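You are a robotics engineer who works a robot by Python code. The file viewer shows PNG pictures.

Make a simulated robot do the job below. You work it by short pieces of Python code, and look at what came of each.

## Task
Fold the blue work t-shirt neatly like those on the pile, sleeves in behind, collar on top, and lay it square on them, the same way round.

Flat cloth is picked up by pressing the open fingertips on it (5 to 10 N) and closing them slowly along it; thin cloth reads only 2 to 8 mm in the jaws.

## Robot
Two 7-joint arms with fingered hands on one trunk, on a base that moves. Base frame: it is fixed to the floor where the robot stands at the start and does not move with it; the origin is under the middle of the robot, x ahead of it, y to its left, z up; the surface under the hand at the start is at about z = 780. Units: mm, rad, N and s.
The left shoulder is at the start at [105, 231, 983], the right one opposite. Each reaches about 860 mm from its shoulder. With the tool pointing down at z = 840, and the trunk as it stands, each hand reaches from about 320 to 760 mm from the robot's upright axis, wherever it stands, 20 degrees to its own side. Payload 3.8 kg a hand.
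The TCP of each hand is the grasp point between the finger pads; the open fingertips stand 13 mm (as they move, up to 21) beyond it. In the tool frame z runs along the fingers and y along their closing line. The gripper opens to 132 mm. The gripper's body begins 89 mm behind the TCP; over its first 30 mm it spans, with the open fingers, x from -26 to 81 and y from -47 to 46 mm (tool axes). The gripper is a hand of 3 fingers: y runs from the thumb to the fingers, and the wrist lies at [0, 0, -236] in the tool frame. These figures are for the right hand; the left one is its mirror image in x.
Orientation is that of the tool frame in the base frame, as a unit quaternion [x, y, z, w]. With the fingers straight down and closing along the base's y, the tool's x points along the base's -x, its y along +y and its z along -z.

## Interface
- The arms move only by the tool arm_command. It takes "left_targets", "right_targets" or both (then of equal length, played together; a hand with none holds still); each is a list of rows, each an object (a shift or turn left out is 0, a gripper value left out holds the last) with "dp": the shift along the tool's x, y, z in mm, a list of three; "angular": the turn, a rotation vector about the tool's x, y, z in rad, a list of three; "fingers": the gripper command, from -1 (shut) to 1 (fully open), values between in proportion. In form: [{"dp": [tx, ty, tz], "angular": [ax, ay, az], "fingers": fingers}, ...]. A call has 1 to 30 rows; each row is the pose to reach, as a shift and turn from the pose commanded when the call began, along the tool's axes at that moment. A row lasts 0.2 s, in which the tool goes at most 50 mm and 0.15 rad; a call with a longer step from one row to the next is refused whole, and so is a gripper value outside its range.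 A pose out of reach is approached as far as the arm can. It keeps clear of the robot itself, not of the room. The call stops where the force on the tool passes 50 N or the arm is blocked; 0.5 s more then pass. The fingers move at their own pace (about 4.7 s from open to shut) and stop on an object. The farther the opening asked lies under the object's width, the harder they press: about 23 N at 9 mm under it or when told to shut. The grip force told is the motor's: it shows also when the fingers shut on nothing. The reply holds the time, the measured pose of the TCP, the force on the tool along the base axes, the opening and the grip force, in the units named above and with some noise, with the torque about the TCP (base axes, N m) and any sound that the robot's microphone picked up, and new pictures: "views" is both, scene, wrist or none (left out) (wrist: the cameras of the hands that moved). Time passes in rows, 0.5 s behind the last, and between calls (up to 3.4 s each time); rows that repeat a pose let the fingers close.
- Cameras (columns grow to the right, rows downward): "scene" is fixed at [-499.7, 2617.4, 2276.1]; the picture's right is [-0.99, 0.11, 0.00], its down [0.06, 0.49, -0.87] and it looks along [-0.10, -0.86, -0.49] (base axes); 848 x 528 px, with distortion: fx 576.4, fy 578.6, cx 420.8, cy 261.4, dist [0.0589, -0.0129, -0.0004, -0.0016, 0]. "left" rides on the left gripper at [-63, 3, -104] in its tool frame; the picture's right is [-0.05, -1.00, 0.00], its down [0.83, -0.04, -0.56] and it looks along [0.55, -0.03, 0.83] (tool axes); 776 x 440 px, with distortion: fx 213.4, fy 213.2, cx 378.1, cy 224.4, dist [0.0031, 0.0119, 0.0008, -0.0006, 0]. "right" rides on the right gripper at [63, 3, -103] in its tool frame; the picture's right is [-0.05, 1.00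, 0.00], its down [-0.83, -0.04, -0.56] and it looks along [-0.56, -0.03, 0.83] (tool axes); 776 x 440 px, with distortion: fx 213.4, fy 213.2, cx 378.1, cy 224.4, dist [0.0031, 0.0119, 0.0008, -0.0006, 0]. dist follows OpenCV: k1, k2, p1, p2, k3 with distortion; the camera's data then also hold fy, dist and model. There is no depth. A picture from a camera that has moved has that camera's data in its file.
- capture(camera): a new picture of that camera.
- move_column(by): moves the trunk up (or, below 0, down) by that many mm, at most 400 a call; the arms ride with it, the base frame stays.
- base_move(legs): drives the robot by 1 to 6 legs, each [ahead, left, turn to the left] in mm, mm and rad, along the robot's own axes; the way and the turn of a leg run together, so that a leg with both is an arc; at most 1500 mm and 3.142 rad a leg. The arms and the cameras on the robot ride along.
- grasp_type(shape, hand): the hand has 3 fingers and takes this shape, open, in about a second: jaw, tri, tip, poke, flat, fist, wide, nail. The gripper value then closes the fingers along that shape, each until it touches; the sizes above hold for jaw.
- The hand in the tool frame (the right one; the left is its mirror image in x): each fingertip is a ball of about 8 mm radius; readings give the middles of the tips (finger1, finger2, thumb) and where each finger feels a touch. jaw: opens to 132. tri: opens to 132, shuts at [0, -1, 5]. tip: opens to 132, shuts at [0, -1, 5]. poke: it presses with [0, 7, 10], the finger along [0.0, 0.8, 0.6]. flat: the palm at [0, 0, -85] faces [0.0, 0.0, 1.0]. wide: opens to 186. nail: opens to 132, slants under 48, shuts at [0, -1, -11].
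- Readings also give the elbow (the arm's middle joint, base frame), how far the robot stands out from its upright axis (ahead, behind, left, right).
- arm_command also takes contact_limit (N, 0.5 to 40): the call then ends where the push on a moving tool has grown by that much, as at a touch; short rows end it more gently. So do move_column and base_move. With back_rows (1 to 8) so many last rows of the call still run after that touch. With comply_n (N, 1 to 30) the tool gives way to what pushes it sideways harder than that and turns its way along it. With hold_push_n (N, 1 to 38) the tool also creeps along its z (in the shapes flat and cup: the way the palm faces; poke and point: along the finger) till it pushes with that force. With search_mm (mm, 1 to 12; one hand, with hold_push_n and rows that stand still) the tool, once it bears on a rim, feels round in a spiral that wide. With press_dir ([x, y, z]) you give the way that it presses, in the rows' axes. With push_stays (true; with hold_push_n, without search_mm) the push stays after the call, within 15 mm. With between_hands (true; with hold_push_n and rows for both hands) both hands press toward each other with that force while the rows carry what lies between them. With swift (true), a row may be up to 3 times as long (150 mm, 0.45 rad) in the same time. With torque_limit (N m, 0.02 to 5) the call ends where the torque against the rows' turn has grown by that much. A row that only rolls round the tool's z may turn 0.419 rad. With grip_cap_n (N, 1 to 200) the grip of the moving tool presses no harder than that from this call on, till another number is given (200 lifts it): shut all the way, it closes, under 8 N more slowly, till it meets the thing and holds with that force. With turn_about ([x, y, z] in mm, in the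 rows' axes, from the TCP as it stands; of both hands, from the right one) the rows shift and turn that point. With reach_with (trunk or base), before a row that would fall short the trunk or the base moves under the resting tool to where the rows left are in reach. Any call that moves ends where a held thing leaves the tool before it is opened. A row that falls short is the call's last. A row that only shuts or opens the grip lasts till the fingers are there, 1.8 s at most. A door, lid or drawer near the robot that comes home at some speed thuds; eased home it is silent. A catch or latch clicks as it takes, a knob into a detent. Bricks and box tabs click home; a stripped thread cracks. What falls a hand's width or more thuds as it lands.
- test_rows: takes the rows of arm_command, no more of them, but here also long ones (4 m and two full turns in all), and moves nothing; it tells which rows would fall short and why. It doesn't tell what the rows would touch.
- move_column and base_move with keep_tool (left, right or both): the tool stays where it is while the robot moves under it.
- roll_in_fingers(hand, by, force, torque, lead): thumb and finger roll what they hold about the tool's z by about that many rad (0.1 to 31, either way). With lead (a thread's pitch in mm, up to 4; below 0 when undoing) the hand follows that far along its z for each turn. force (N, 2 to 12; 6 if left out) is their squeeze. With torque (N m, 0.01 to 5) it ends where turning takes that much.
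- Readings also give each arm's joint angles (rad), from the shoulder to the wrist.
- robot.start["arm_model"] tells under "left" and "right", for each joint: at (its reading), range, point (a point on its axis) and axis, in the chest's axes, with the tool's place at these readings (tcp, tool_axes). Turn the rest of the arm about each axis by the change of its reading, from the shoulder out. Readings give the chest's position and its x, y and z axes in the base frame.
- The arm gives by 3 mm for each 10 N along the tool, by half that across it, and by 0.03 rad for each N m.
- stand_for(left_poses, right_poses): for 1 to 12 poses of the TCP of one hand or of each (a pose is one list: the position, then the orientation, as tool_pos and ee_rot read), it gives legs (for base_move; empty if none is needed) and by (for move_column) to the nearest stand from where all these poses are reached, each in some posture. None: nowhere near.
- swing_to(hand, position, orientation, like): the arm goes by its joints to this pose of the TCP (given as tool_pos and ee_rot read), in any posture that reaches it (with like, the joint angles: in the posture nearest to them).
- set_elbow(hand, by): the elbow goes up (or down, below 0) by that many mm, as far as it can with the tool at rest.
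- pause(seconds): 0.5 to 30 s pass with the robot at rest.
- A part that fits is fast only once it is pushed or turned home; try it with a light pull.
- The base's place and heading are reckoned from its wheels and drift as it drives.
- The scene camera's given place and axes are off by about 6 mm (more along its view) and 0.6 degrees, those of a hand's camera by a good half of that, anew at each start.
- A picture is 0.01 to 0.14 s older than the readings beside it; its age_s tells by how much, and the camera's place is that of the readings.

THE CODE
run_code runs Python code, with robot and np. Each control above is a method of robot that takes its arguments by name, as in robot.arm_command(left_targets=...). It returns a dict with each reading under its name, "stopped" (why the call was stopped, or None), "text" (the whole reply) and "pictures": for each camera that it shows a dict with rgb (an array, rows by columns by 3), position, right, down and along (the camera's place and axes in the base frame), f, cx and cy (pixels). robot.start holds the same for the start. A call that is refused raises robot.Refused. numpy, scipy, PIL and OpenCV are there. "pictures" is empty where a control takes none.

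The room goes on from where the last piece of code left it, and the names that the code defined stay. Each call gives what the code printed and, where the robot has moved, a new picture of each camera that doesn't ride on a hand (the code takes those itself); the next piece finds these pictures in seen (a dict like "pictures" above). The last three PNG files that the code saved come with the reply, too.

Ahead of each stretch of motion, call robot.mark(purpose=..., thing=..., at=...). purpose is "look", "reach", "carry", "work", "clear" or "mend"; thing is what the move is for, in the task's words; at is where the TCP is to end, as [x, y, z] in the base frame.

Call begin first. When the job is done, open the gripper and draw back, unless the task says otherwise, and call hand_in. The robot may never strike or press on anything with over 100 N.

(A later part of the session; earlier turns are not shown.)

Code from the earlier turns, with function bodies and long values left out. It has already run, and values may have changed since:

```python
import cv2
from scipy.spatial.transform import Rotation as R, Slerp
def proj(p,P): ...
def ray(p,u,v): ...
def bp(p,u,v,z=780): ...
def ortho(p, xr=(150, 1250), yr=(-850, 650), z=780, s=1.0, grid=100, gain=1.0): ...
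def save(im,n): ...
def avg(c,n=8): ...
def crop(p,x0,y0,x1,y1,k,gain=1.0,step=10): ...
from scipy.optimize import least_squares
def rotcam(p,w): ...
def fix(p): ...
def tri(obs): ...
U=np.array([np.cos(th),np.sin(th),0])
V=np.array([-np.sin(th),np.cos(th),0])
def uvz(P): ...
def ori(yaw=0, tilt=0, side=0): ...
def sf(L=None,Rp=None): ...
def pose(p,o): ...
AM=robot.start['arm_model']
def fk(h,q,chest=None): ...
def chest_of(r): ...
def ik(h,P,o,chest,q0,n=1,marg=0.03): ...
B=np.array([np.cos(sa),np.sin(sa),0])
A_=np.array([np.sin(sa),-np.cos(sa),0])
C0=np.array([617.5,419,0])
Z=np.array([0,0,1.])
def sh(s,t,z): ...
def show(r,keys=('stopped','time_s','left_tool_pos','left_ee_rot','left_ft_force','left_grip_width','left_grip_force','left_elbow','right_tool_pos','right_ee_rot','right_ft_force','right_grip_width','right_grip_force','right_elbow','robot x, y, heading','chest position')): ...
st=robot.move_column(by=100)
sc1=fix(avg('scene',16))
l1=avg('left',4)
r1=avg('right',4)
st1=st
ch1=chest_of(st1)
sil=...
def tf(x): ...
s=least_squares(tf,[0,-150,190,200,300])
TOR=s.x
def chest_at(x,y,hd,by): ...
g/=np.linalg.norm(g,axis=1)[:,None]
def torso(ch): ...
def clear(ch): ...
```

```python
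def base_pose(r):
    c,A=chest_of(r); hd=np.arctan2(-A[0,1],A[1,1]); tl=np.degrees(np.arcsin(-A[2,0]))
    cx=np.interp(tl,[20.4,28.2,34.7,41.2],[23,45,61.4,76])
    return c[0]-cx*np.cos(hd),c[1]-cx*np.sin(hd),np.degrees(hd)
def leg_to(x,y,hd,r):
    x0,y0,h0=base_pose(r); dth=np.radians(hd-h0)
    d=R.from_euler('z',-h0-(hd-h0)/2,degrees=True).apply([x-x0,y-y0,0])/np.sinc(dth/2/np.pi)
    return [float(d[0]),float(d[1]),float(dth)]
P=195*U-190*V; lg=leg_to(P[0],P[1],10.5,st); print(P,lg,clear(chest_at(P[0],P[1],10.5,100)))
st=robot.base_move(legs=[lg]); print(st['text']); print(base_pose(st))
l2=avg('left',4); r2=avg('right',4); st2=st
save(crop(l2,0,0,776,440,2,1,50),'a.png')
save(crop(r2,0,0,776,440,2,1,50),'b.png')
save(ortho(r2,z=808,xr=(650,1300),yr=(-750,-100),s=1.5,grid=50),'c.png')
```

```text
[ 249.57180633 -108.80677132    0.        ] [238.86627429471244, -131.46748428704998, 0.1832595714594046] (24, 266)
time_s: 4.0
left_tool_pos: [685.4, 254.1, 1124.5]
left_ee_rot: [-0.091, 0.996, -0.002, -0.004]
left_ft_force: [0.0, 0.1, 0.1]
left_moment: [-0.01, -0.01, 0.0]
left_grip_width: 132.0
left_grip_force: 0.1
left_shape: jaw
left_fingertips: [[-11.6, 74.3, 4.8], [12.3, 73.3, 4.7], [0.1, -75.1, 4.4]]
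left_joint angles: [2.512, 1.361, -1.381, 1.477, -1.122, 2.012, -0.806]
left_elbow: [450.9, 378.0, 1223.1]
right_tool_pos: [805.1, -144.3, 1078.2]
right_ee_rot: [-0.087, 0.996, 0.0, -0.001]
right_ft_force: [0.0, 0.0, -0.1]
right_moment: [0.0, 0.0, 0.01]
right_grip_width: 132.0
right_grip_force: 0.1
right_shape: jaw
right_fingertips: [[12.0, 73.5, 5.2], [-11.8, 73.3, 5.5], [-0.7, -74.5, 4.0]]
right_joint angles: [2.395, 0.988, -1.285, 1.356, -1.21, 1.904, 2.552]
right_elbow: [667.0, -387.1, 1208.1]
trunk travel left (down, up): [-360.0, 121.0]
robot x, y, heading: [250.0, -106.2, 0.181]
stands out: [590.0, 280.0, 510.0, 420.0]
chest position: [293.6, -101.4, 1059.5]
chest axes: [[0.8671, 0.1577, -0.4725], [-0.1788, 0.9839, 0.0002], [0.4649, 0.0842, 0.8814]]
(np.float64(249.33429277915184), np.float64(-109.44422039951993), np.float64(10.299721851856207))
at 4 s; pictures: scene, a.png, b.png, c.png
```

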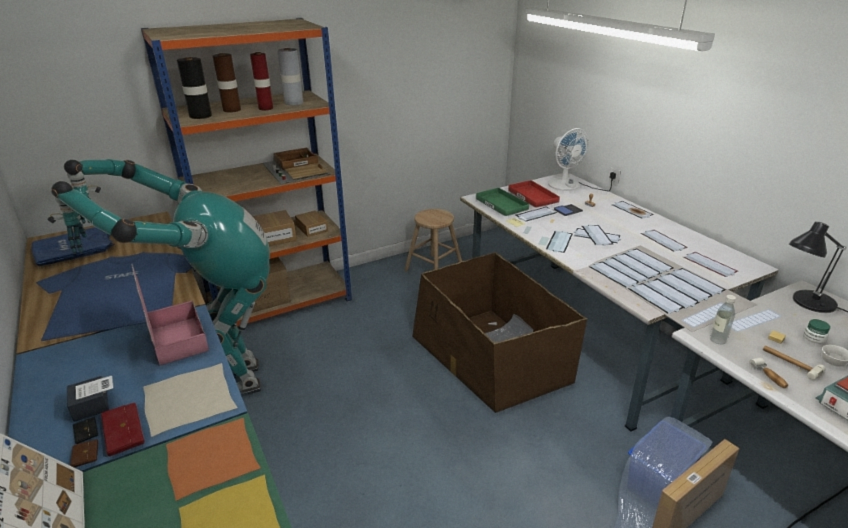

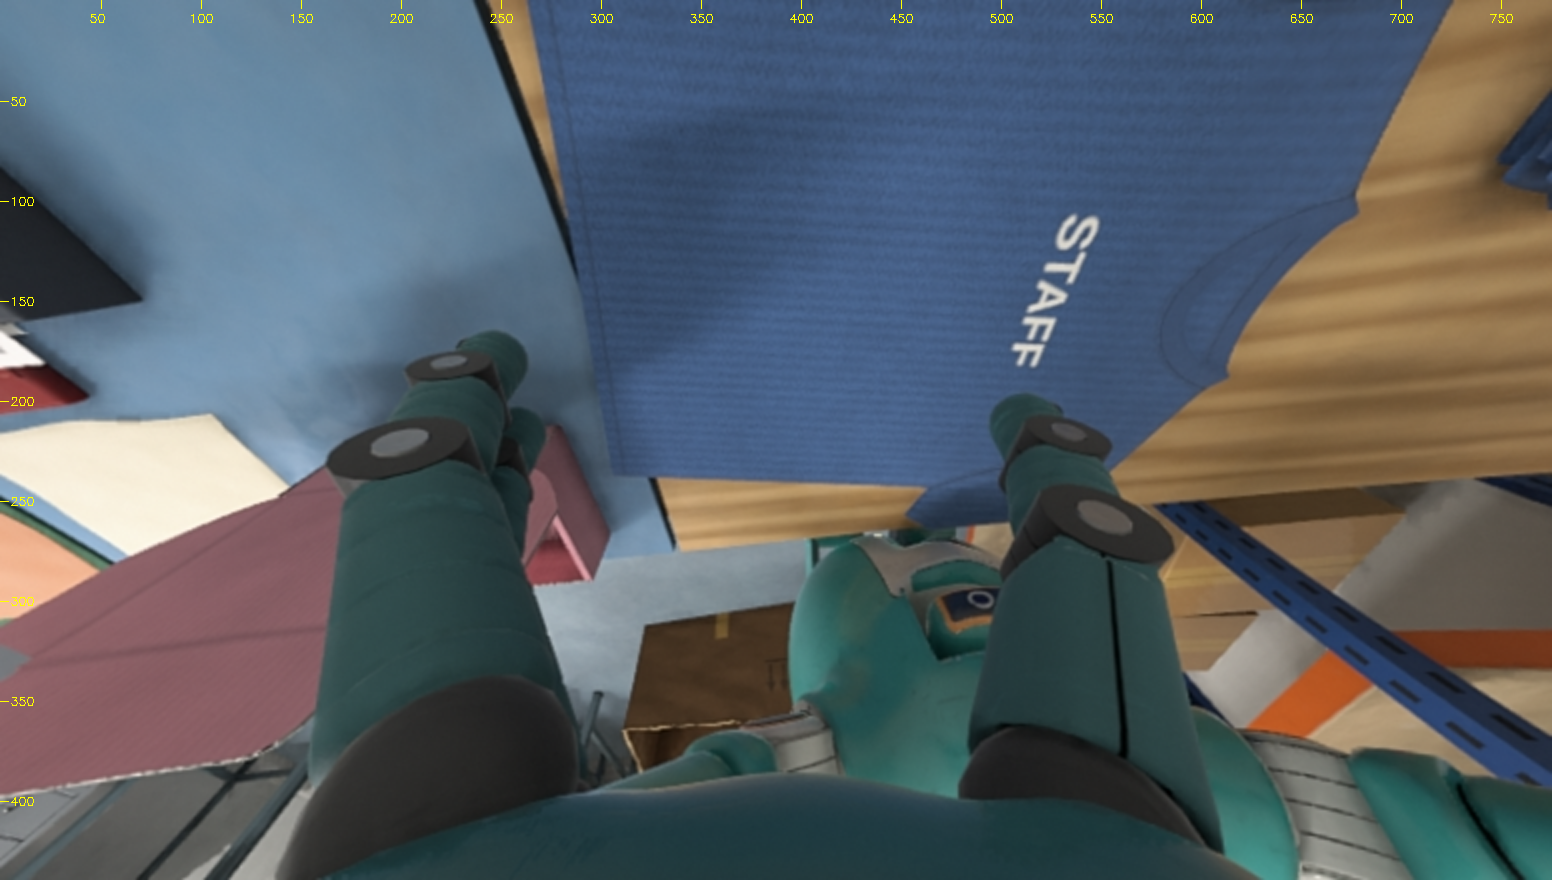

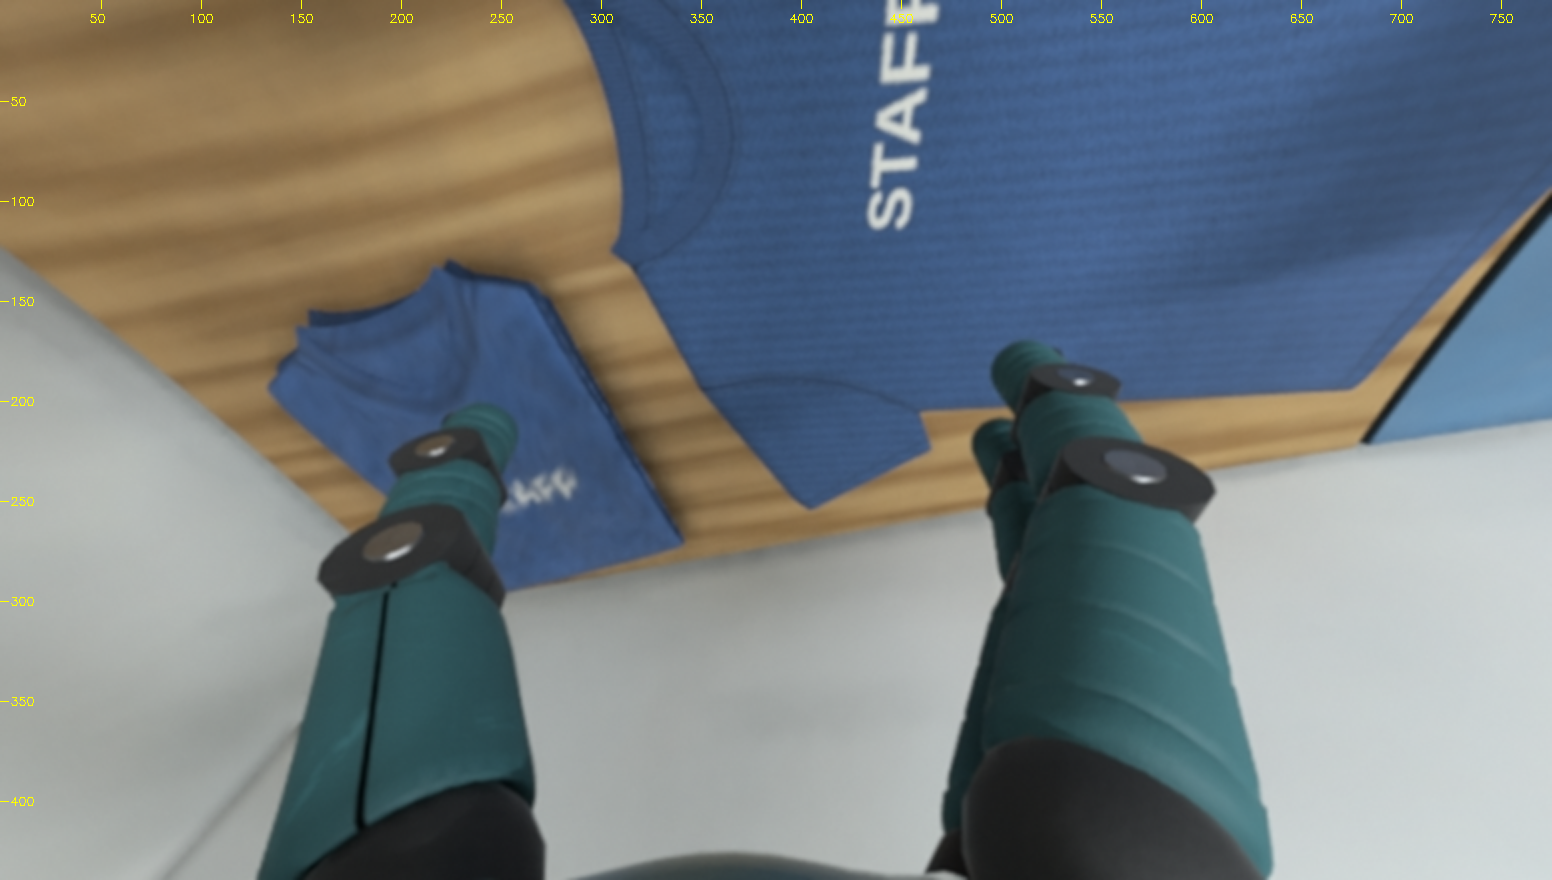

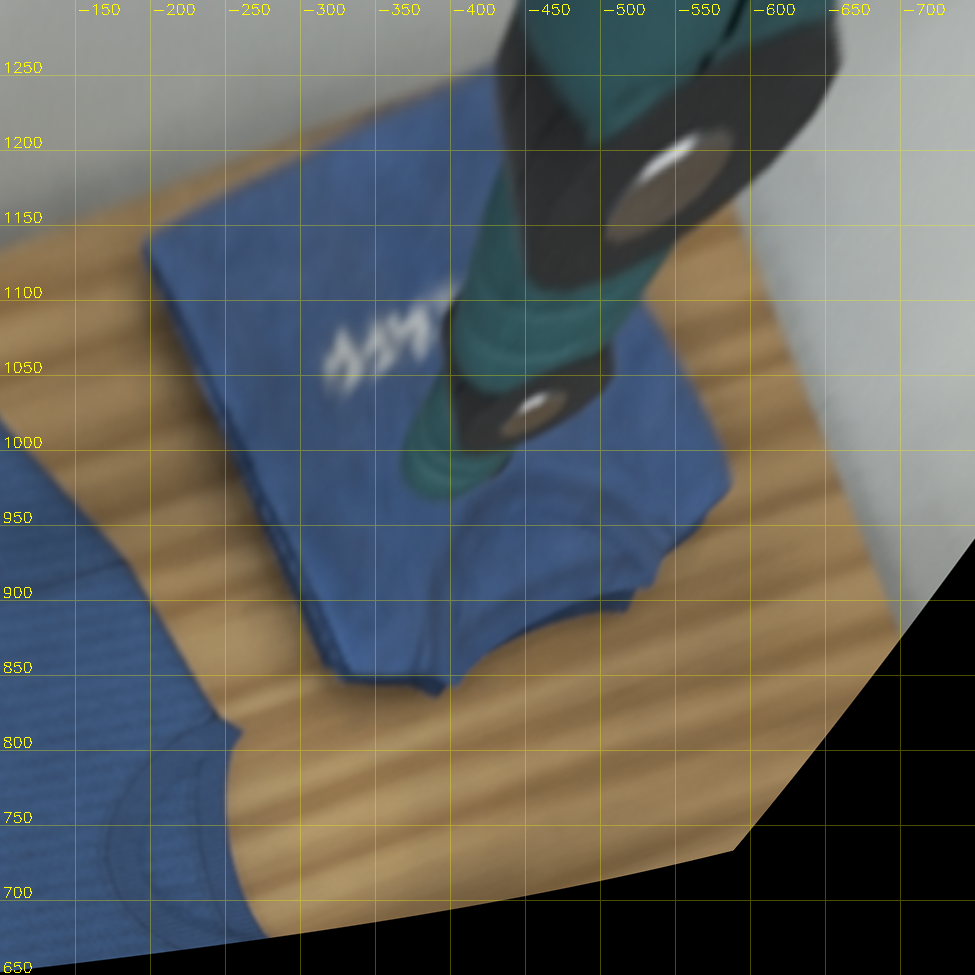

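```python
def to_sh(P): d=np.asarray(P,float)-C0; return np.array([d@A_,d@B,P[2]]).round(0)
def ortho_sh(p,sr=(-80,820),tr=(-420,450),z=781,k=1.3,gain=1.0,grid=50):
    ts=np.arange(tr[1],tr[0],-1/k); ss=np.arange(sr[0],sr[1],1/k)
    T,S=np.meshgrid(ts,ss,indexing='ij')
    P=C0+S[...,None]*A_+T[...,None]*B+z*Z
    uv=np.nan_to_num(proj(p,P),nan=-100)
    im=cv2.remap(np.ascontiguousarray(p['rgb']),uv[...,0].astype('f4'),uv[...,1].astype('f4'),cv2.INTER_CUBIC)
    im=np.clip(im*gain,0,255).astype('u1'); ov=im.copy()
    for t in range(int(np.ceil(tr[0]/grid)*grid),tr[1],grid):
        r=int((tr[1]-t)*k); cv2.line(ov,(0,r),(im.shape[1],r),(255,255,0),1)
        for I in (im,ov): cv2.putText(I,str(t),(2,r-3),0,0.45,(255,255,0),1)
    for s in range(int(np.ceil(sr[0]/grid)*grid),sr[1],grid):
        c=int((s-sr[0])*k); cv2.line(ov,(c,0),(c,im.shape[0]),(255,255,0),1)
        for I in (im,ov): cv2.putText(I,str(s),(c+2,14),0,0.45,(255,255,0),1)
    return cv2.addWeighted(im,0.78,ov,0.22,0)
save(ortho_sh(l2),'a.png'); save(ortho_sh(r2),'b.png')
from scipy.interpolate import PchipInterpolator
from scipy.spatial.transform import RotationSpline
def cur(h,r=None):
    r=r or st; return np.array(r[h+'_tool_pos'],float),R.from_quat(r[h+'_ee_rot'])
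def fv(w): return float(np.clip(-1+2*w/132,-1,1))
def sample(wps,start,ts,N):
    # wps: list of (pos,rot); ts: row index of each
    Ps=np.array([start[0]]+[w[0] for w in wps]); Rs=[start[1]]+[w[1] for w in wps]
    rv=np.array([(r*Rs[0].inv()).as_rotvec() for r in Rs]); tt=np.r_[0,ts]
    fp=PchipInterpolator(tt,Ps); fr=PchipInterpolator(tt,rv)
    return [(fp(i),R.from_rotvec(fr(i))*Rs[0]) for i in range(1,N+1)]
def rows(path,start,f=None):
    out=[]
    for i,(P,o) in enumerate(path):
        d={'dp':[float(x) for x in start[1].inv().apply(P-start[0])],'angular':[float(x) for x in (start[1].inv()*o).as_rotvec()]}
        if f is not None:
            fi=f[i] if isinstance(f,(list,tuple,np.ndarray)) else f
            if fi is not None: d['fingers']=float(fi)
        out.append(d)
    return out
def steps(path,start):
    pp=[start]+path
    return round(max(np.linalg.norm(a[0]-b[0]) for a,b in zip(pp,pp[1:])),1),round(max((a[1].inv()*b[1]).magnitude() for a,b in zip(pp,pp[1:])),3)
def plan(L=None,Rr=None,ts=None,fl=None,fr=None,starts=None):
    kw={}; N=int(ts[-1])
    for h,w,f in (('left',L,fl),('right',Rr,fr)):
        if w is None: continue
        s0=(starts or {}).get(h) or cur(h); p=sample(w,s0,ts,N); kw[h+'_targets']=rows(p,s0,f); print(h,'max step',steps(p,s0))
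    return kw
Y=100.15
kw=plan([(sh(70,100,930),ori(70)),(sh(32,140,825),ori(Y))],[(sh(630,140,915),ori(70)),(sh(642,140,825),ori(Y))],[8,13],fv(56),fv(56))
print(robot.test_rows(**kw)['text'])
```

```text
left max step (np.float64(31.5), 0.143)
right max step (np.float64(25.2), 0.145)
every row is in reach
left fingertips at the last pose, as now bent (base frame): [[685.0, 411.0, 820.0], [690.0, 387.0, 820.0], [834.0, 425.0, 821.0]]
right fingertips at the last pose, as now bent (base frame): [[797.0, -213.0, 820.0], [793.0, -189.0, 820.0], [942.0, -175.0, 821.0]]
at 4 s; pictures: scene, a.png, b.png
```

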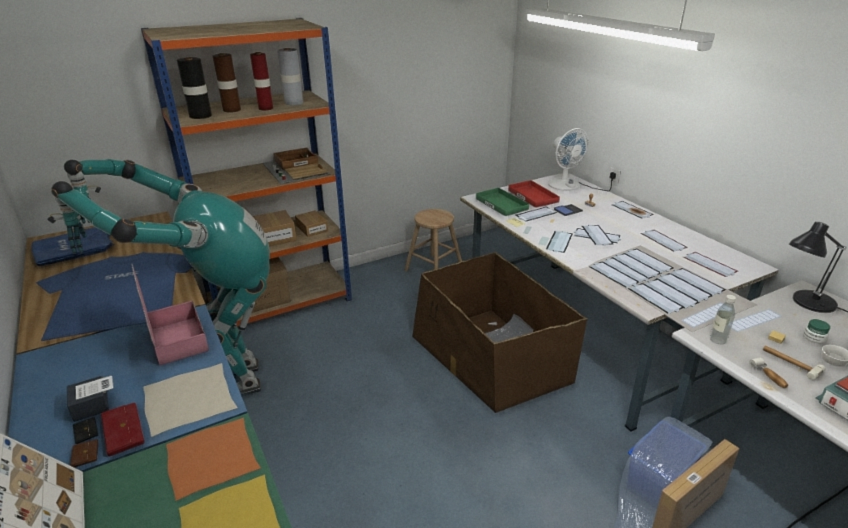

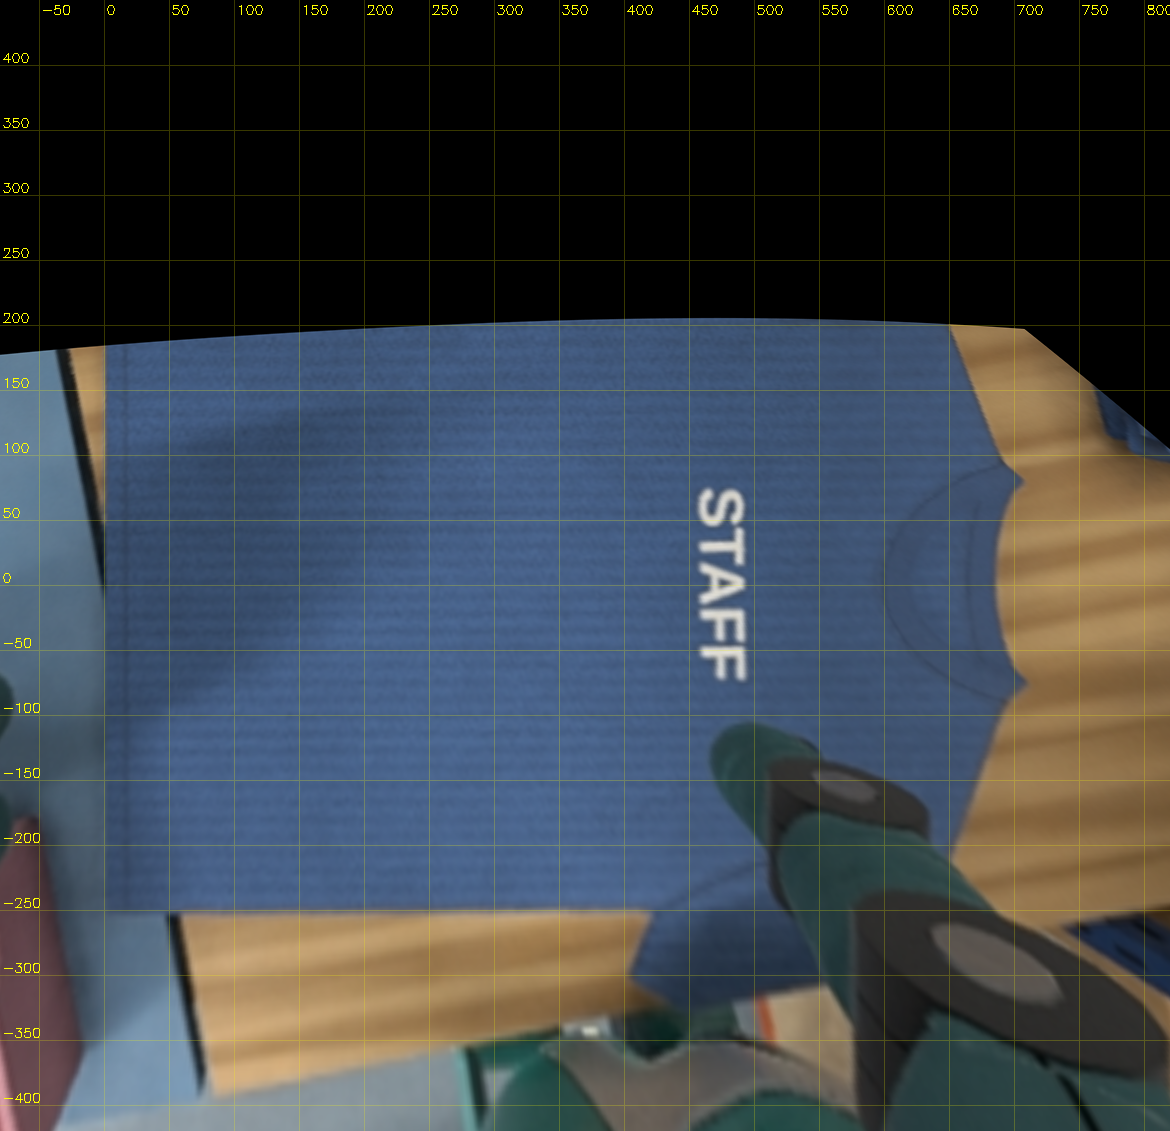

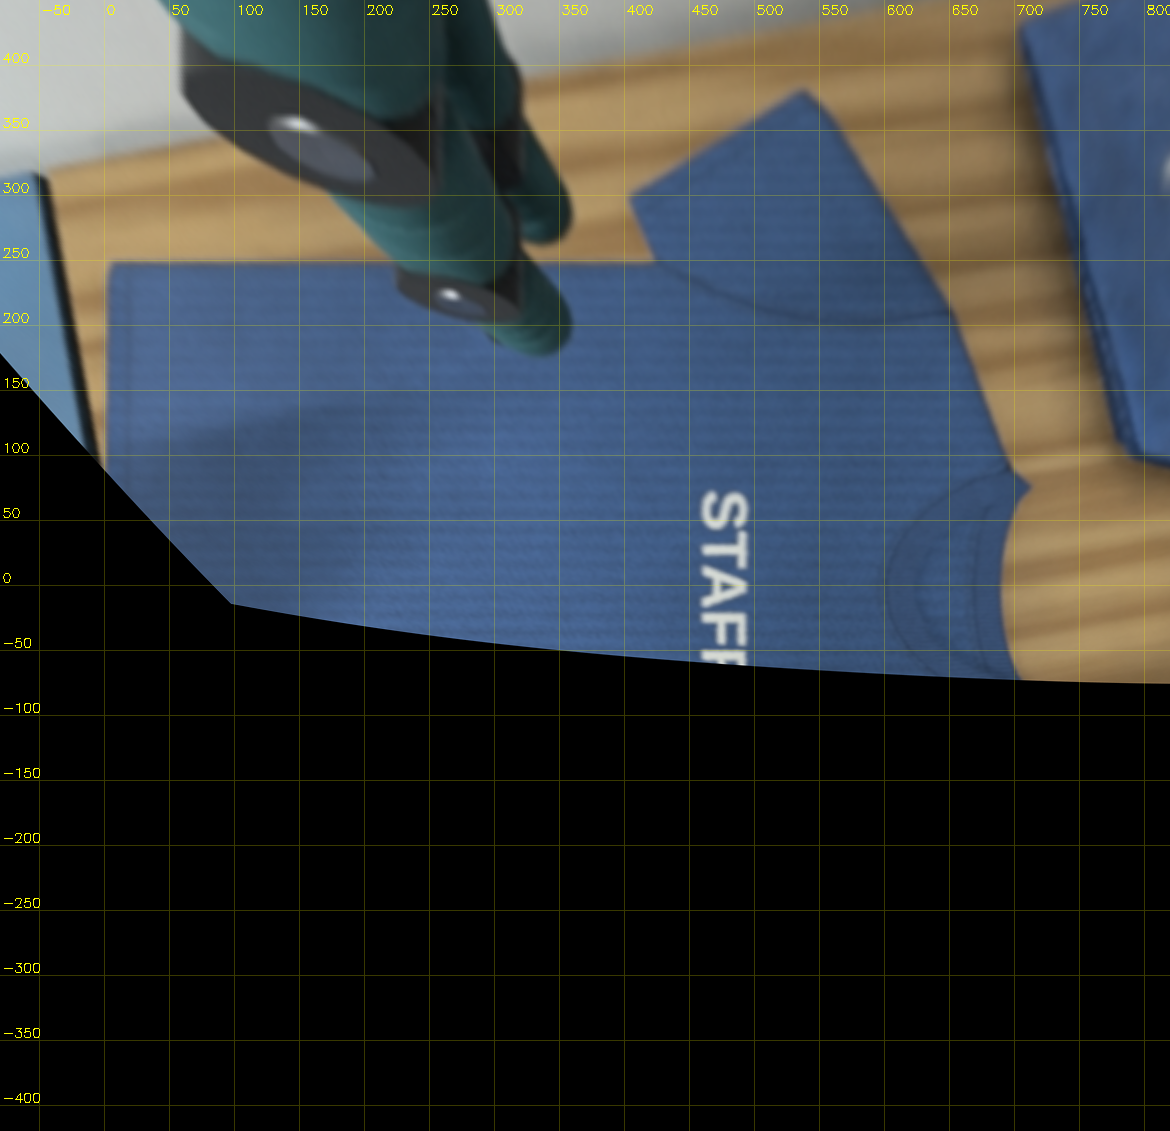

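```python
robot.mark(purpose='reach',thing='blue work t-shirt',at=[float(x) for x in sh(640,140,798)])
kw=plan([(sh(70,105,925),ori(70)),(sh(30,140,815),ori(Y))],[(sh(632,140,905),ori(70)),(sh(640,140,815),ori(Y))],[8,13],fv(56),fv(56))
st=robot.arm_command(**kw,views='wrist'); print(st['text'])
def wr(r=None,n=1):
    ps=[avg(c,n) for c in('left','right')]
    save(crop(ps[0],0,0,776,440,2,1,50),'a.png'); save(crop(ps[1],0,0,776,440,2,1,50),'b.png'); return ps
ps=wr()
```

```text
left max step (np.float64(32.2), 0.143)
right max step (np.float64(27.1), 0.145)
time_s: 6.8
left_tool_pos: [746.1, 388.9, 875.8]
left_ee_rot: [-0.666, 0.746, 0.003, -0.003]
left_ft_force: [0.2, -0.1, -0.1]
left_moment: [0.03, 0.04, 0.0]
left_grip_width: 55.2
left_grip_force: 0.0
left_shape: jaw
left_fingertips: [[-11.6, 36.0, 5.2], [12.6, 35.5, 5.3], [-0.4, -37.1, 5.0]]
left_joint angles: [2.1, 1.436, -1.656, 1.368, -1.29, 1.454, 0.058]
left_elbow: [450.9, 413.1, 1140.1]
right_tool_pos: [866.9, -183.9, 864.1]
right_ee_rot: [-0.669, 0.744, -0.001, 0.0]
right_ft_force: [0.0, 0.0, -0.1]
right_moment: [-0.01, 0.0, 0.0]
right_grip_width: 56.2
right_grip_force: 0.0
right_shape: jaw
right_fingertips: [[11.8, 35.6, 5.2], [-12.5, 35.5, 5.5], [-0.3, -37.4, 4.4]]
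right_joint angles: [2.004, 1.031, -1.358, 1.435, -1.452, 1.553, 1.134]
right_elbow: [688.0, -422.0, 1103.0]
left joints allow a turn about the tool's z of: [2.967, -2.967]
right joints allow a turn about the tool's z of: [1.92, -4.014]
the left forearm leant on something, up to 28 N
trunk travel left (down, up): [-360.0, 121.0]
robot x, y, heading: [250.4, -106.4, 0.181]
stands out: [670.0, 280.0, 550.0, 460.0]
chest position: [293.6, -102.7, 1059.2]
chest axes: [[0.8672, 0.1582, -0.4721], [-0.1788, 0.9839, 0.0014], [0.4647, 0.0832, 0.8815]]
stops so far: 1
stopped in row 12 (left hand): the arm was blocked (forearm on something outside); the commanded pose is now the measured one
at 7 s; pictures: scene, a.png, b.png
```

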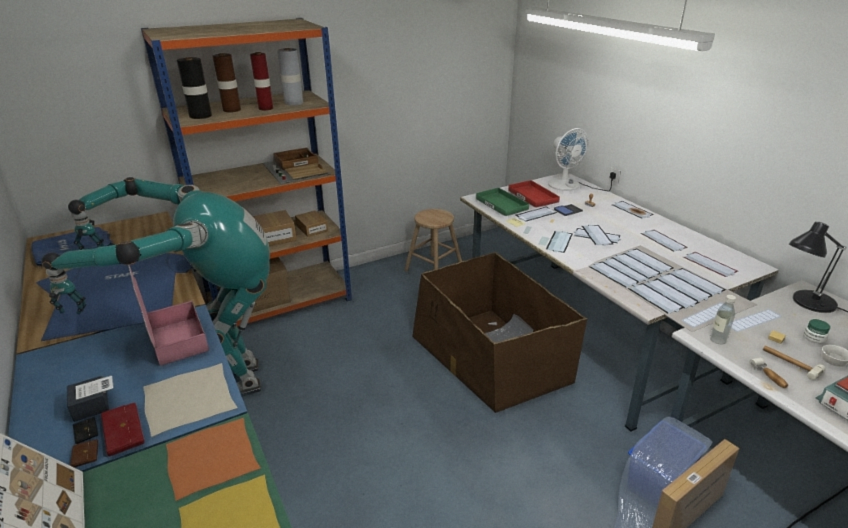

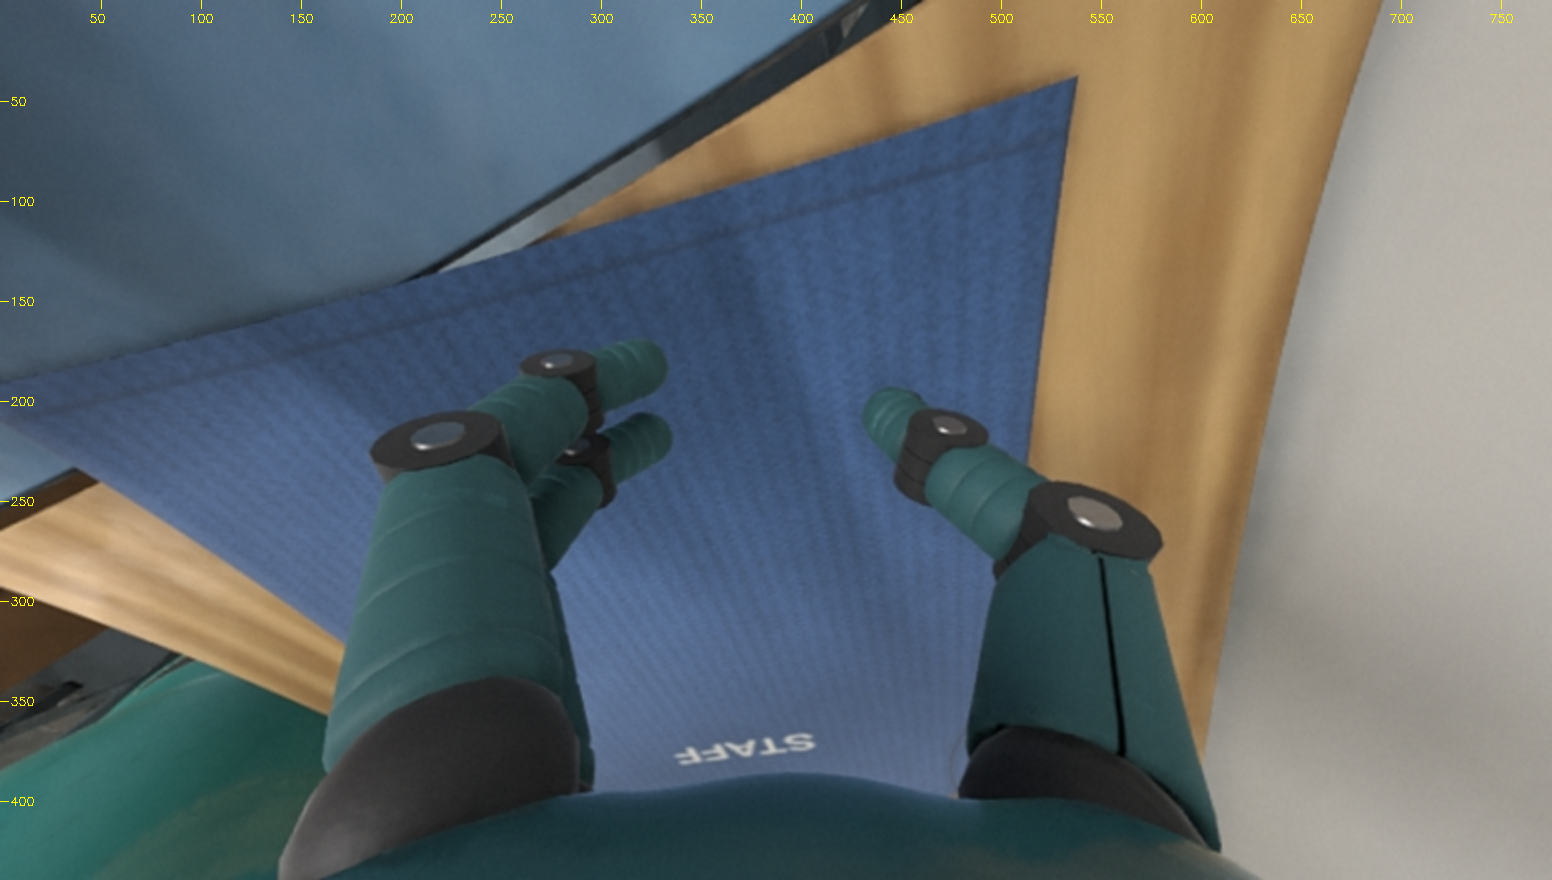

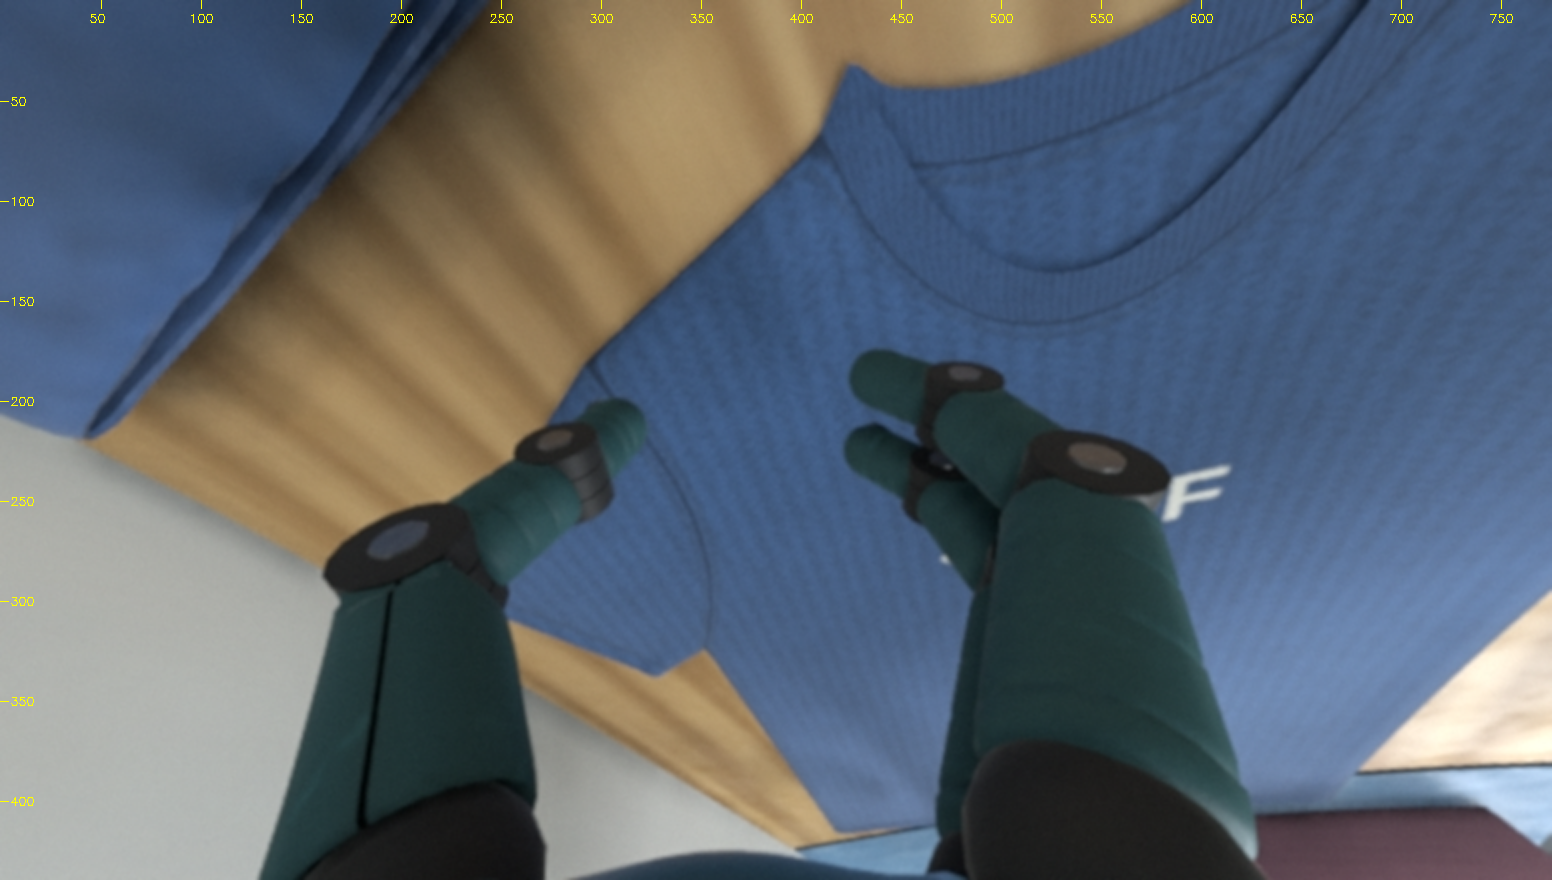

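```python
sc3=fix(avg('scene',16))
a=crop(sc1,100,225,220,375,5,1.7); b=crop(sc3,100,225,220,375,5,1.7)
save(np.hstack([a,b]),'a.png')
ch=chest_of(st)
for h in ('left','right'):
    P,T,pts,ax=fk(h,st[h+'_joint angles'],ch); print(h,P.round()); print(np.array([uvz(p) for p in pts]))
print(tri([(sc3,131.5,264),(l1,296,162)]))
```

```text
left [746. 389. 876.]
[[ 287.  -32. 1050.]
 [ 327.   22. 1068.]
 [ 392.   89. 1091.]
 [ 567.  225. 1141.]
 [ 664.  201. 1138.]
 [ 837.   99. 1113.]
 [ 837.   99. 1058.]]
right [ 867. -183.  864.]
[[ 224. -374. 1050.]
 [ 242. -439. 1065.]
 [ 312. -505. 1076.]
 [ 494. -639. 1102.]
 [ 587. -603. 1104.]
 [ 746. -477. 1100.]
 [ 746. -478. 1045.]]
(array([ 485.,  343., 1048.]), [array([-3.2,  1.2]), array([ 8.2, 13.7])])
at 7 s; pictures: a.png
```

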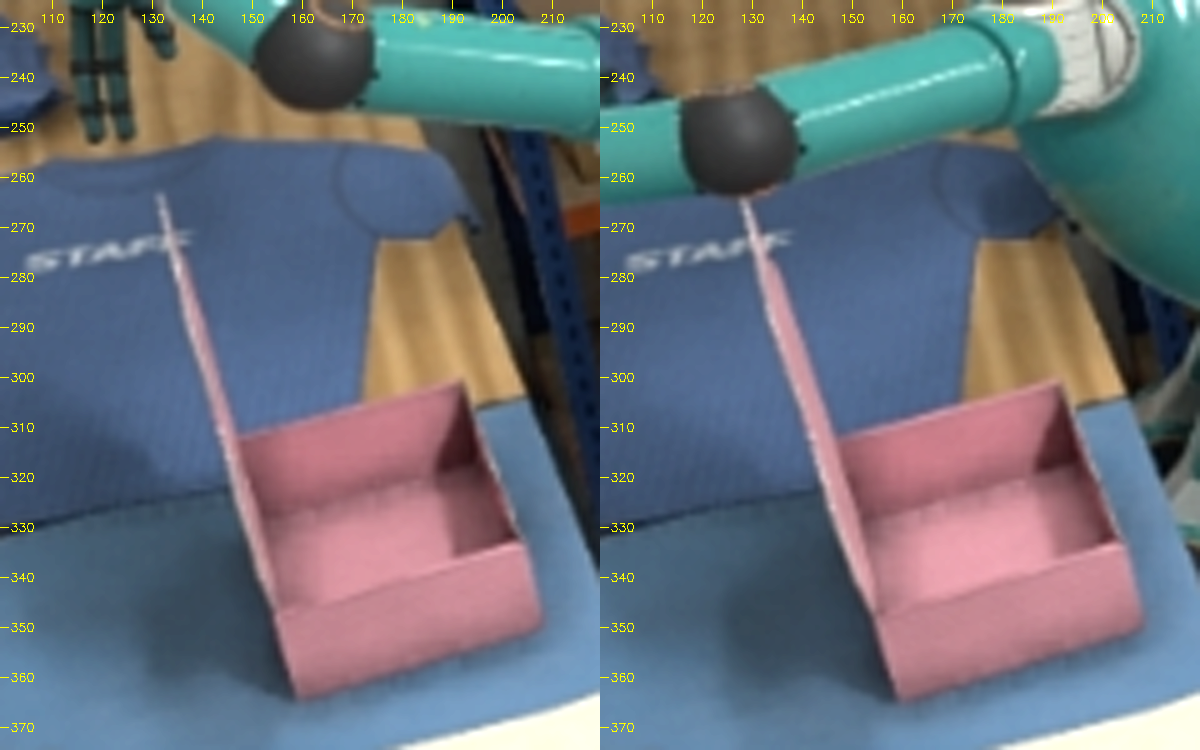

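```python
def track(h,path,ch,q0,sub=2):
    q=np.array(q0,float); lo,hi=np.array(AM[h]['range']).T; out=[]
    for P,o in path:
        for it in range(12):
            p,T,pts,ax=fk(h,q,ch)
            e=np.r_[P-p,300*(o*R.from_matrix(T).inv()).as_rotvec()]
            if np.linalg.norm(e)<0.2: break
            J=np.vstack([np.cross(ax,p-pts).T,300*ax.T]); W=np.ones(7)
            for k in range(3):
                Jw=J*W; dq=W*(Jw.T@np.linalg.solve(Jw@Jw.T+100*np.eye(6),e))
                bad=((q+dq>hi)|(q+dq<lo))&(W>0)
                if not bad.any(): break
                W[bad]=0
            q=np.clip(q+dq*min(1,0.2/max(np.abs(dq).max(),1e-9)),lo,hi)
        out.append((q.copy(),np.linalg.norm(e)))
    return out
def lidclear(q,ch):
    P,T,pts,ax=fk('left',q,ch); segs=[(pts[1],pts[3],45),(pts[3],pts[5],45),(pts[5],P-T[:,2]*95,50),(P+T@[-63,3,-104],P+T@[-63,3,-104],25),(P+T@[0,50,-60],P+T@[0,-50,-60],20)]
    best=1e9
    for a,b,r in segs:
        X=a+np.linspace(0,1,25)[:,None]*(b-a); u=X@U;v=X@V;z=X[:,2]
        d=np.sqrt(np.maximum(np.abs(u-565)-12,0)**2+np.maximum(255-v,0)**2+np.maximum(z-1108,0)**2)-r
        d2=np.sqrt(np.maximum(np.abs(u-465)-95,0)**2+np.maximum(255-v,0)**2+np.maximum(z-868,0)**2)-r
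        best=min(best,d.min(),d2.min())
    return round(best)
def shelfclear(q,ch):
    P,T,pts,ax=fk('right',q,ch); best=1e9
    for a,b,r in [(pts[1],pts[2],62),(pts[2],pts[3],47),(pts[3],pts[5],47)]:
        X=a+np.linspace(0,1,25)[:,None]*(b-a); u=X@U;v=X@V
        best=min(best,(np.hypot(np.maximum(u-235,0),np.maximum(v+650,0))-r).min(),(v+990-r).min())
    return round(best)
# check the model on the move just made
s0=cur('left',st2); pth=sample([(sh(70,105,925),ori(70)),cur('left')],s0,[8,11],11)
tr=track('left',pth,chest_of(st2),st2['left_joint angles']); print(tr[-1][0].round(2),st['left_joint angles'],fk('left',tr[-1][0],ch)[2][3].round(),st['left_elbow'],lidclear(st['left_joint angles'],ch))
def fold1(s): return [(sh(s,140,795),ori(Y)),(sh(s,20,930),ori(Y,8,10)),(sh(s,-120,1080),ori(Y,25,10)),(sh(s,45,905),ori(Y,8,10)),(sh(s+25,200,805),ori(Y))]
for du,dv in [(0,0),(0,-60),(0,-100),(0,-130),(10,-130)]:
    P=(195+du)*U+(-190+dv)*V
    for hd in (10,15):
        c=chest_at(P[0],P[1],hd,100); o=[]
        for h,s in (('left',30),('right',640)):
            pth=[cur(h)]*2+sample(fold1(s),cur(h),[4,9,14,20,26],26); tr=track(h,pth,c,st[h+'_joint angles'])
            o.append(([ (lidclear if h=='left' else shelfclear)(t[0],c) for t in tr[1::3]],round(max(t[1] for t in tr[1:]))))
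        print(du,dv,hd,clear(c),o)
```

```text
[ 2.09  1.44 -1.64  1.37 -1.3   1.46  0.06] [2.1, 1.436, -1.656, 1.368, -1.29, 1.454, 0.058] [ 451.  412. 1140.] [450.9, 413.1, 1140.1] 0
0 0 10 (24, 266) [([-2, -5, -21, 7, 28, 34, 28, -6, 4], 0), ([103, 102, 94, 75, 44, 39, 62, 85, 99], 0)]
0 0 15 (25, 262) [([1, 2, -24, 10, 28, 34, 32, -5, 8], 0), ([111, 111, 104, 85, 58, 55, 73, 94, 108], 0)]
0 -60 10 (24, 206) [([31, 38, 14, 20, 28, 34, 39, 11, 43], 0), ([64, 64, 56, 42, 37, 37, 39, 47, 60], 0)]
0 -60 15 (25, 202) [([35, 45, 16, 21, 28, 34, 41, 12, 48], 0), ([76, 76, 69, 56, 52, 53, 54, 61, 72], 0)]
0 -100 10 (24, 166) [([60, 72, 45, 37, 28, 34, 50, 34, 74], 0), ([37, 37, 33, 25, 21, 21, 24, 27, 34], 0)]
0 -100 15 (25, 162) [([65, 79, 47, 36, 28, 34, 51, 34, 80], 0), ([50, 50, 47, 40, 39, 40, 40, 42, 48], 0)]
0 -130 10 (24, 136) [([85, 99, 70, 50, 28, 34, 59, 53, 100], 0), ([14, 14, 12, 8, 7, 8, 8, 9, 12], 0)]
0 -130 15 (25, 132) [([90, 106, 72, 49, 28, 34, 59, 53, 107], 6), ([28, 27, 26, 24, 24, 25, 24, 24, 26], 0)]
10 -130 10 (15, 136) [([79, 91, 65, 49, 28, 34, 58, 50, 92], 0), ([19, 18, 16, 14, 14, 14, 14, 14, 17], 0)]
10 -130 15 (16, 132) [([82, 96, 66, 47, 28, 34, 58, 49, 97], 0), ([33, 32, 31, 30, 31, 31, 30, 30, 31], 0)]
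at 7 s; pictures: none, as the robot has not moved
```

```python
robot.mark(purpose='mend',thing='left elbow clear of the pink box lid',at=[float(x) for x in st['left_tool_pos']])
P=195*U-288*V; lg=leg_to(P[0],P[1],14,st); print(lg)
st=robot.base_move(legs=[lg],keep_tool='both'); show(st); print(st['text'][-300:]); print(base_pose(st))
ch=chest_of(st); print(lidclear(st['left_joint angles'],ch),shelfclear(st['right_joint angles'],ch),clear(ch))
sc4=fix(avg('scene',8)); save(np.hstack([crop(sc1,100,225,220,375,5,1.7),crop(sc4,100,225,220,375,5,1.7)]),'a.png')
```

```text
[15.139433625268476, -95.0809348383536, 0.0645820369247077]
stopped: None; time_s: 9.6; left_tool_pos: [747.9, 390.4, 875.4]; left_ee_rot: [-0.664, 0.748, 0.002, -0.003]; left_ft_force: [0.0, -0.1, 0.1]; left_grip_width: 55.2; left_grip_force: 0.0; left_elbow: [456.0, 337.0, 1132.1]; right_tool_pos: [867.5, -183.4, 864.4]; right_ee_rot: [-0.67, 0.743, -0.004, 0.0]; right_ft_force: [0.0, 0.0, -0.1]; right_grip_width: 56.2; right_grip_force: 0.1; right_elbow: [747.0, -456.1, 1102.9]; robot x, y, heading: [283.1, -198.2, 0.241]; chest position: [328.0, -187.1, 1059.3]
n something, up to 14 N
trunk travel left (down, up): [-360.0, 121.0]
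robot x, y, heading: [283.1, -198.2, 0.241]
stands out: [660.0, 280.0, 550.0, 430.0]
chest position: [328.0, -187.1, 1059.3]
chest axes: [[0.8558, 0.2105, -0.4726], [-0.2389, 0.9711, 0.0], [0.4589, 0.1129, 0.8813]]
stops so far: 1
(np.float64(284.2950263450453), np.float64(-197.85184657210243), np.float64(13.820862486841488))
59 51 (24, 167)
at 10 s; pictures: scene, a.png
```

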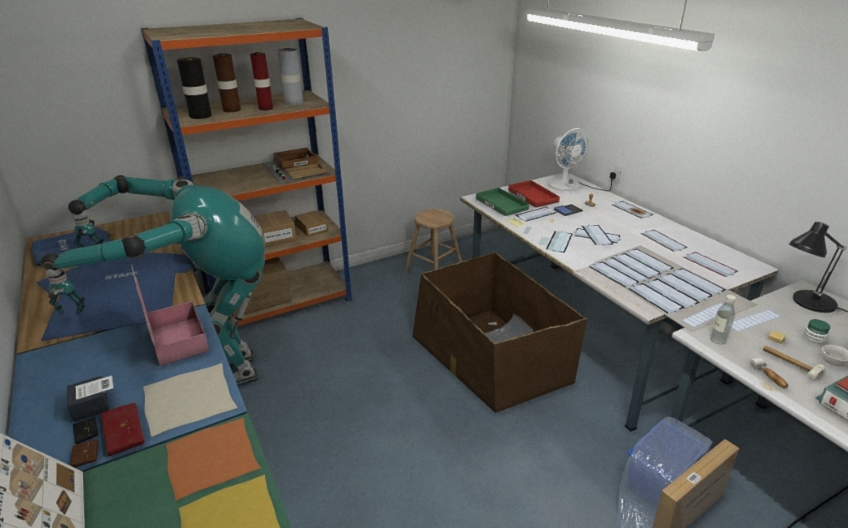

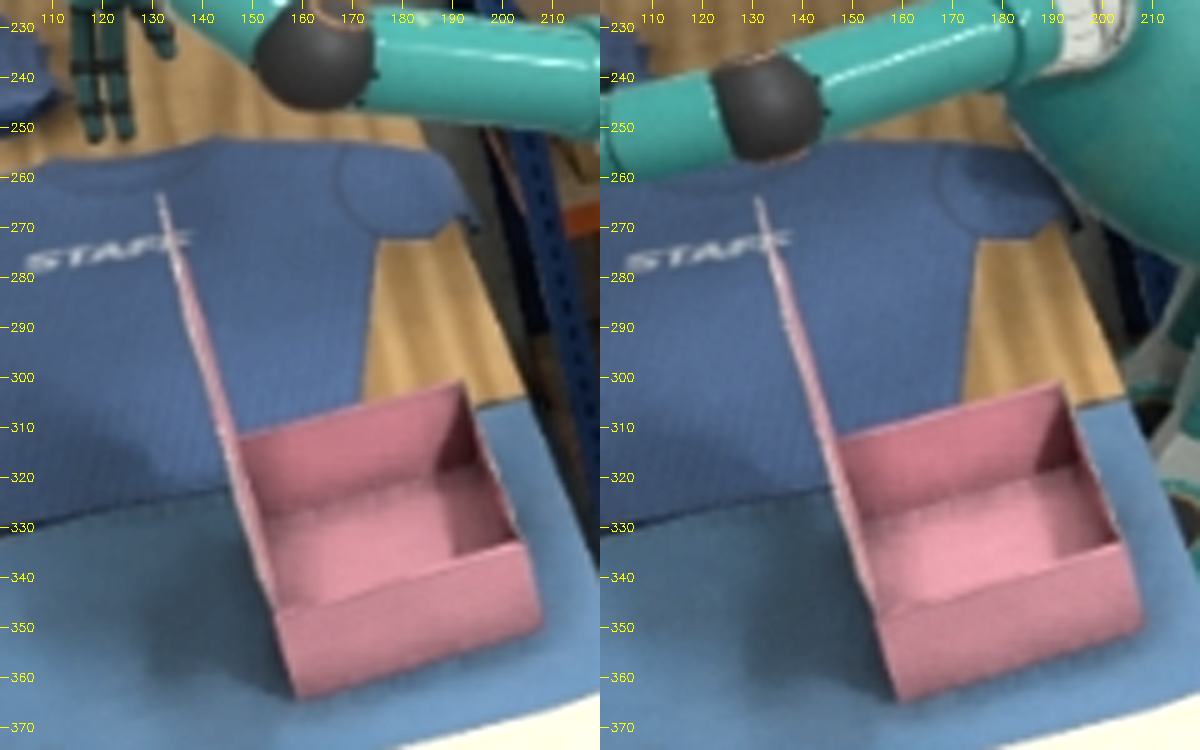

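```python
def plan(L=None,Rr=None,ts=None,fl=None,fr=None,starts=None):
    kw={}; N=int(ts[-1]); ch=chest_of(st); plan.end={}
    for h,w,f in (('left',L,fl),('right',Rr,fr)):
        if w is None: continue
        s0=(starts or {}).get(h) or cur(h); p=sample(w,s0,ts,N); kw[h+'_targets']=rows(p,s0,f)
        tr=track(h,p,ch,st[h+'_joint angles']); cl=min((lidclear if h=='left' else shelfclear)(t[0],ch) for t in tr)
        plan.end[h]=p[-1]
        print(h,'max step',steps(p,s0),'clearance',cl,'ik err',round(max(t[1] for t in tr),1))
    return kw
robot.mark(purpose='reach',thing='blue work t-shirt',at=[float(x) for x in sh(640,140,795)])
kw=plan([(sh(30,140,803),ori(Y))],[(sh(640,140,803),ori(Y))],[4])
st=robot.arm_command(**kw); show(st)
st=robot.arm_command(left_targets=[{'dp':[0,0,0]}]*3,right_targets=[{'dp':[0,0,0]}]*3,hold_push_n=7); print(st['text'])
ps=wr()
```

```text
left max step (np.float64(19.3), 0.074) clearance 60 ik err 0.0
right max step (np.float64(15.4), 0.07) clearance 50 ik err 0.0
stopped: None; time_s: 10.9; left_tool_pos: [759.9, 414.3, 803.3]; left_ee_rot: [0.768, -0.641, 0.001, 0.0]; left_ft_force: [0.0, -0.1, -0.2]; left_grip_width: 55.2; left_grip_force: 0.1; left_elbow: [477.9, 331.0, 1097.0]; right_tool_pos: [868.0, -186.5, 802.7]; right_ee_rot: [0.767, -0.642, -0.002, 0.0]; right_ft_force: [0.0, 0.0, 0.0]; right_grip_width: 56.2; right_grip_force: 0.0; right_elbow: [749.1, -458.8, 1070.8]; robot x, y, heading: [283.1, -198.3, 0.241]; chest position: [327.9, -187.3, 1059.3]
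time_s: 11.8
left_tool_pos: [760.1, 414.5, 797.7]
left_ee_rot: [0.768, -0.641, 0.001, 0.0]
left_ft_force: [-0.4, 0.4, 6.6]
left_mean force: [-0.16, 0.0, 2.51]
left_moment: [0.0, 0.21, -0.01]
left_grip_width: 55.4
left_grip_force: 0.1
left_shape: jaw
left_fingertips: [[-11.6, 36.0, 5.2], [12.6, 35.5, 5.3], [-0.4, -37.1, 5.0]]
left_joint angles: [1.892, 1.326, -1.646, 0.995, -1.25, 1.335, -0.017]
left_elbow: [480.1, 331.1, 1093.9]
right_tool_pos: [867.7, -186.9, 794.7]
right_ee_rot: [0.766, -0.643, -0.003, -0.001]
right_ft_force: [0.3, 0.1, 0.8]
right_mean force: [0.19, 0.07, 0.15]
right_moment: [0.02, 0.03, 0.01]
right_grip_width: 56.2
right_grip_force: 0.0
right_shape: jaw
right_fingertips: [[11.8, 35.6, 5.2], [-12.5, 35.5, 5.5], [-0.3, -37.4, 4.4]]
right_joint angles: [1.911, 0.927, -1.382, 1.518, -1.539, 1.445, 1.08]
right_elbow: [749.0, -458.9, 1067.0]
left joints allow a turn about the tool's z of: [2.967, -2.967]
right joints allow a turn about the tool's z of: [1.92, -4.014]
trunk travel left (down, up): [-360.0, 121.0]
robot x, y, heading: [283.1, -198.3, 0.241]
stands out: [680.0, 280.0, 560.0, 430.0]
chest position: [327.8, -187.7, 1059.4]
chest axes: [[0.8561, 0.2108, -0.4719], [-0.239, 0.971, 0.0004], [0.4583, 0.1124, 0.8817]]
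stops so far: 1
at 12 s; pictures: scene, a.png, b.png
```

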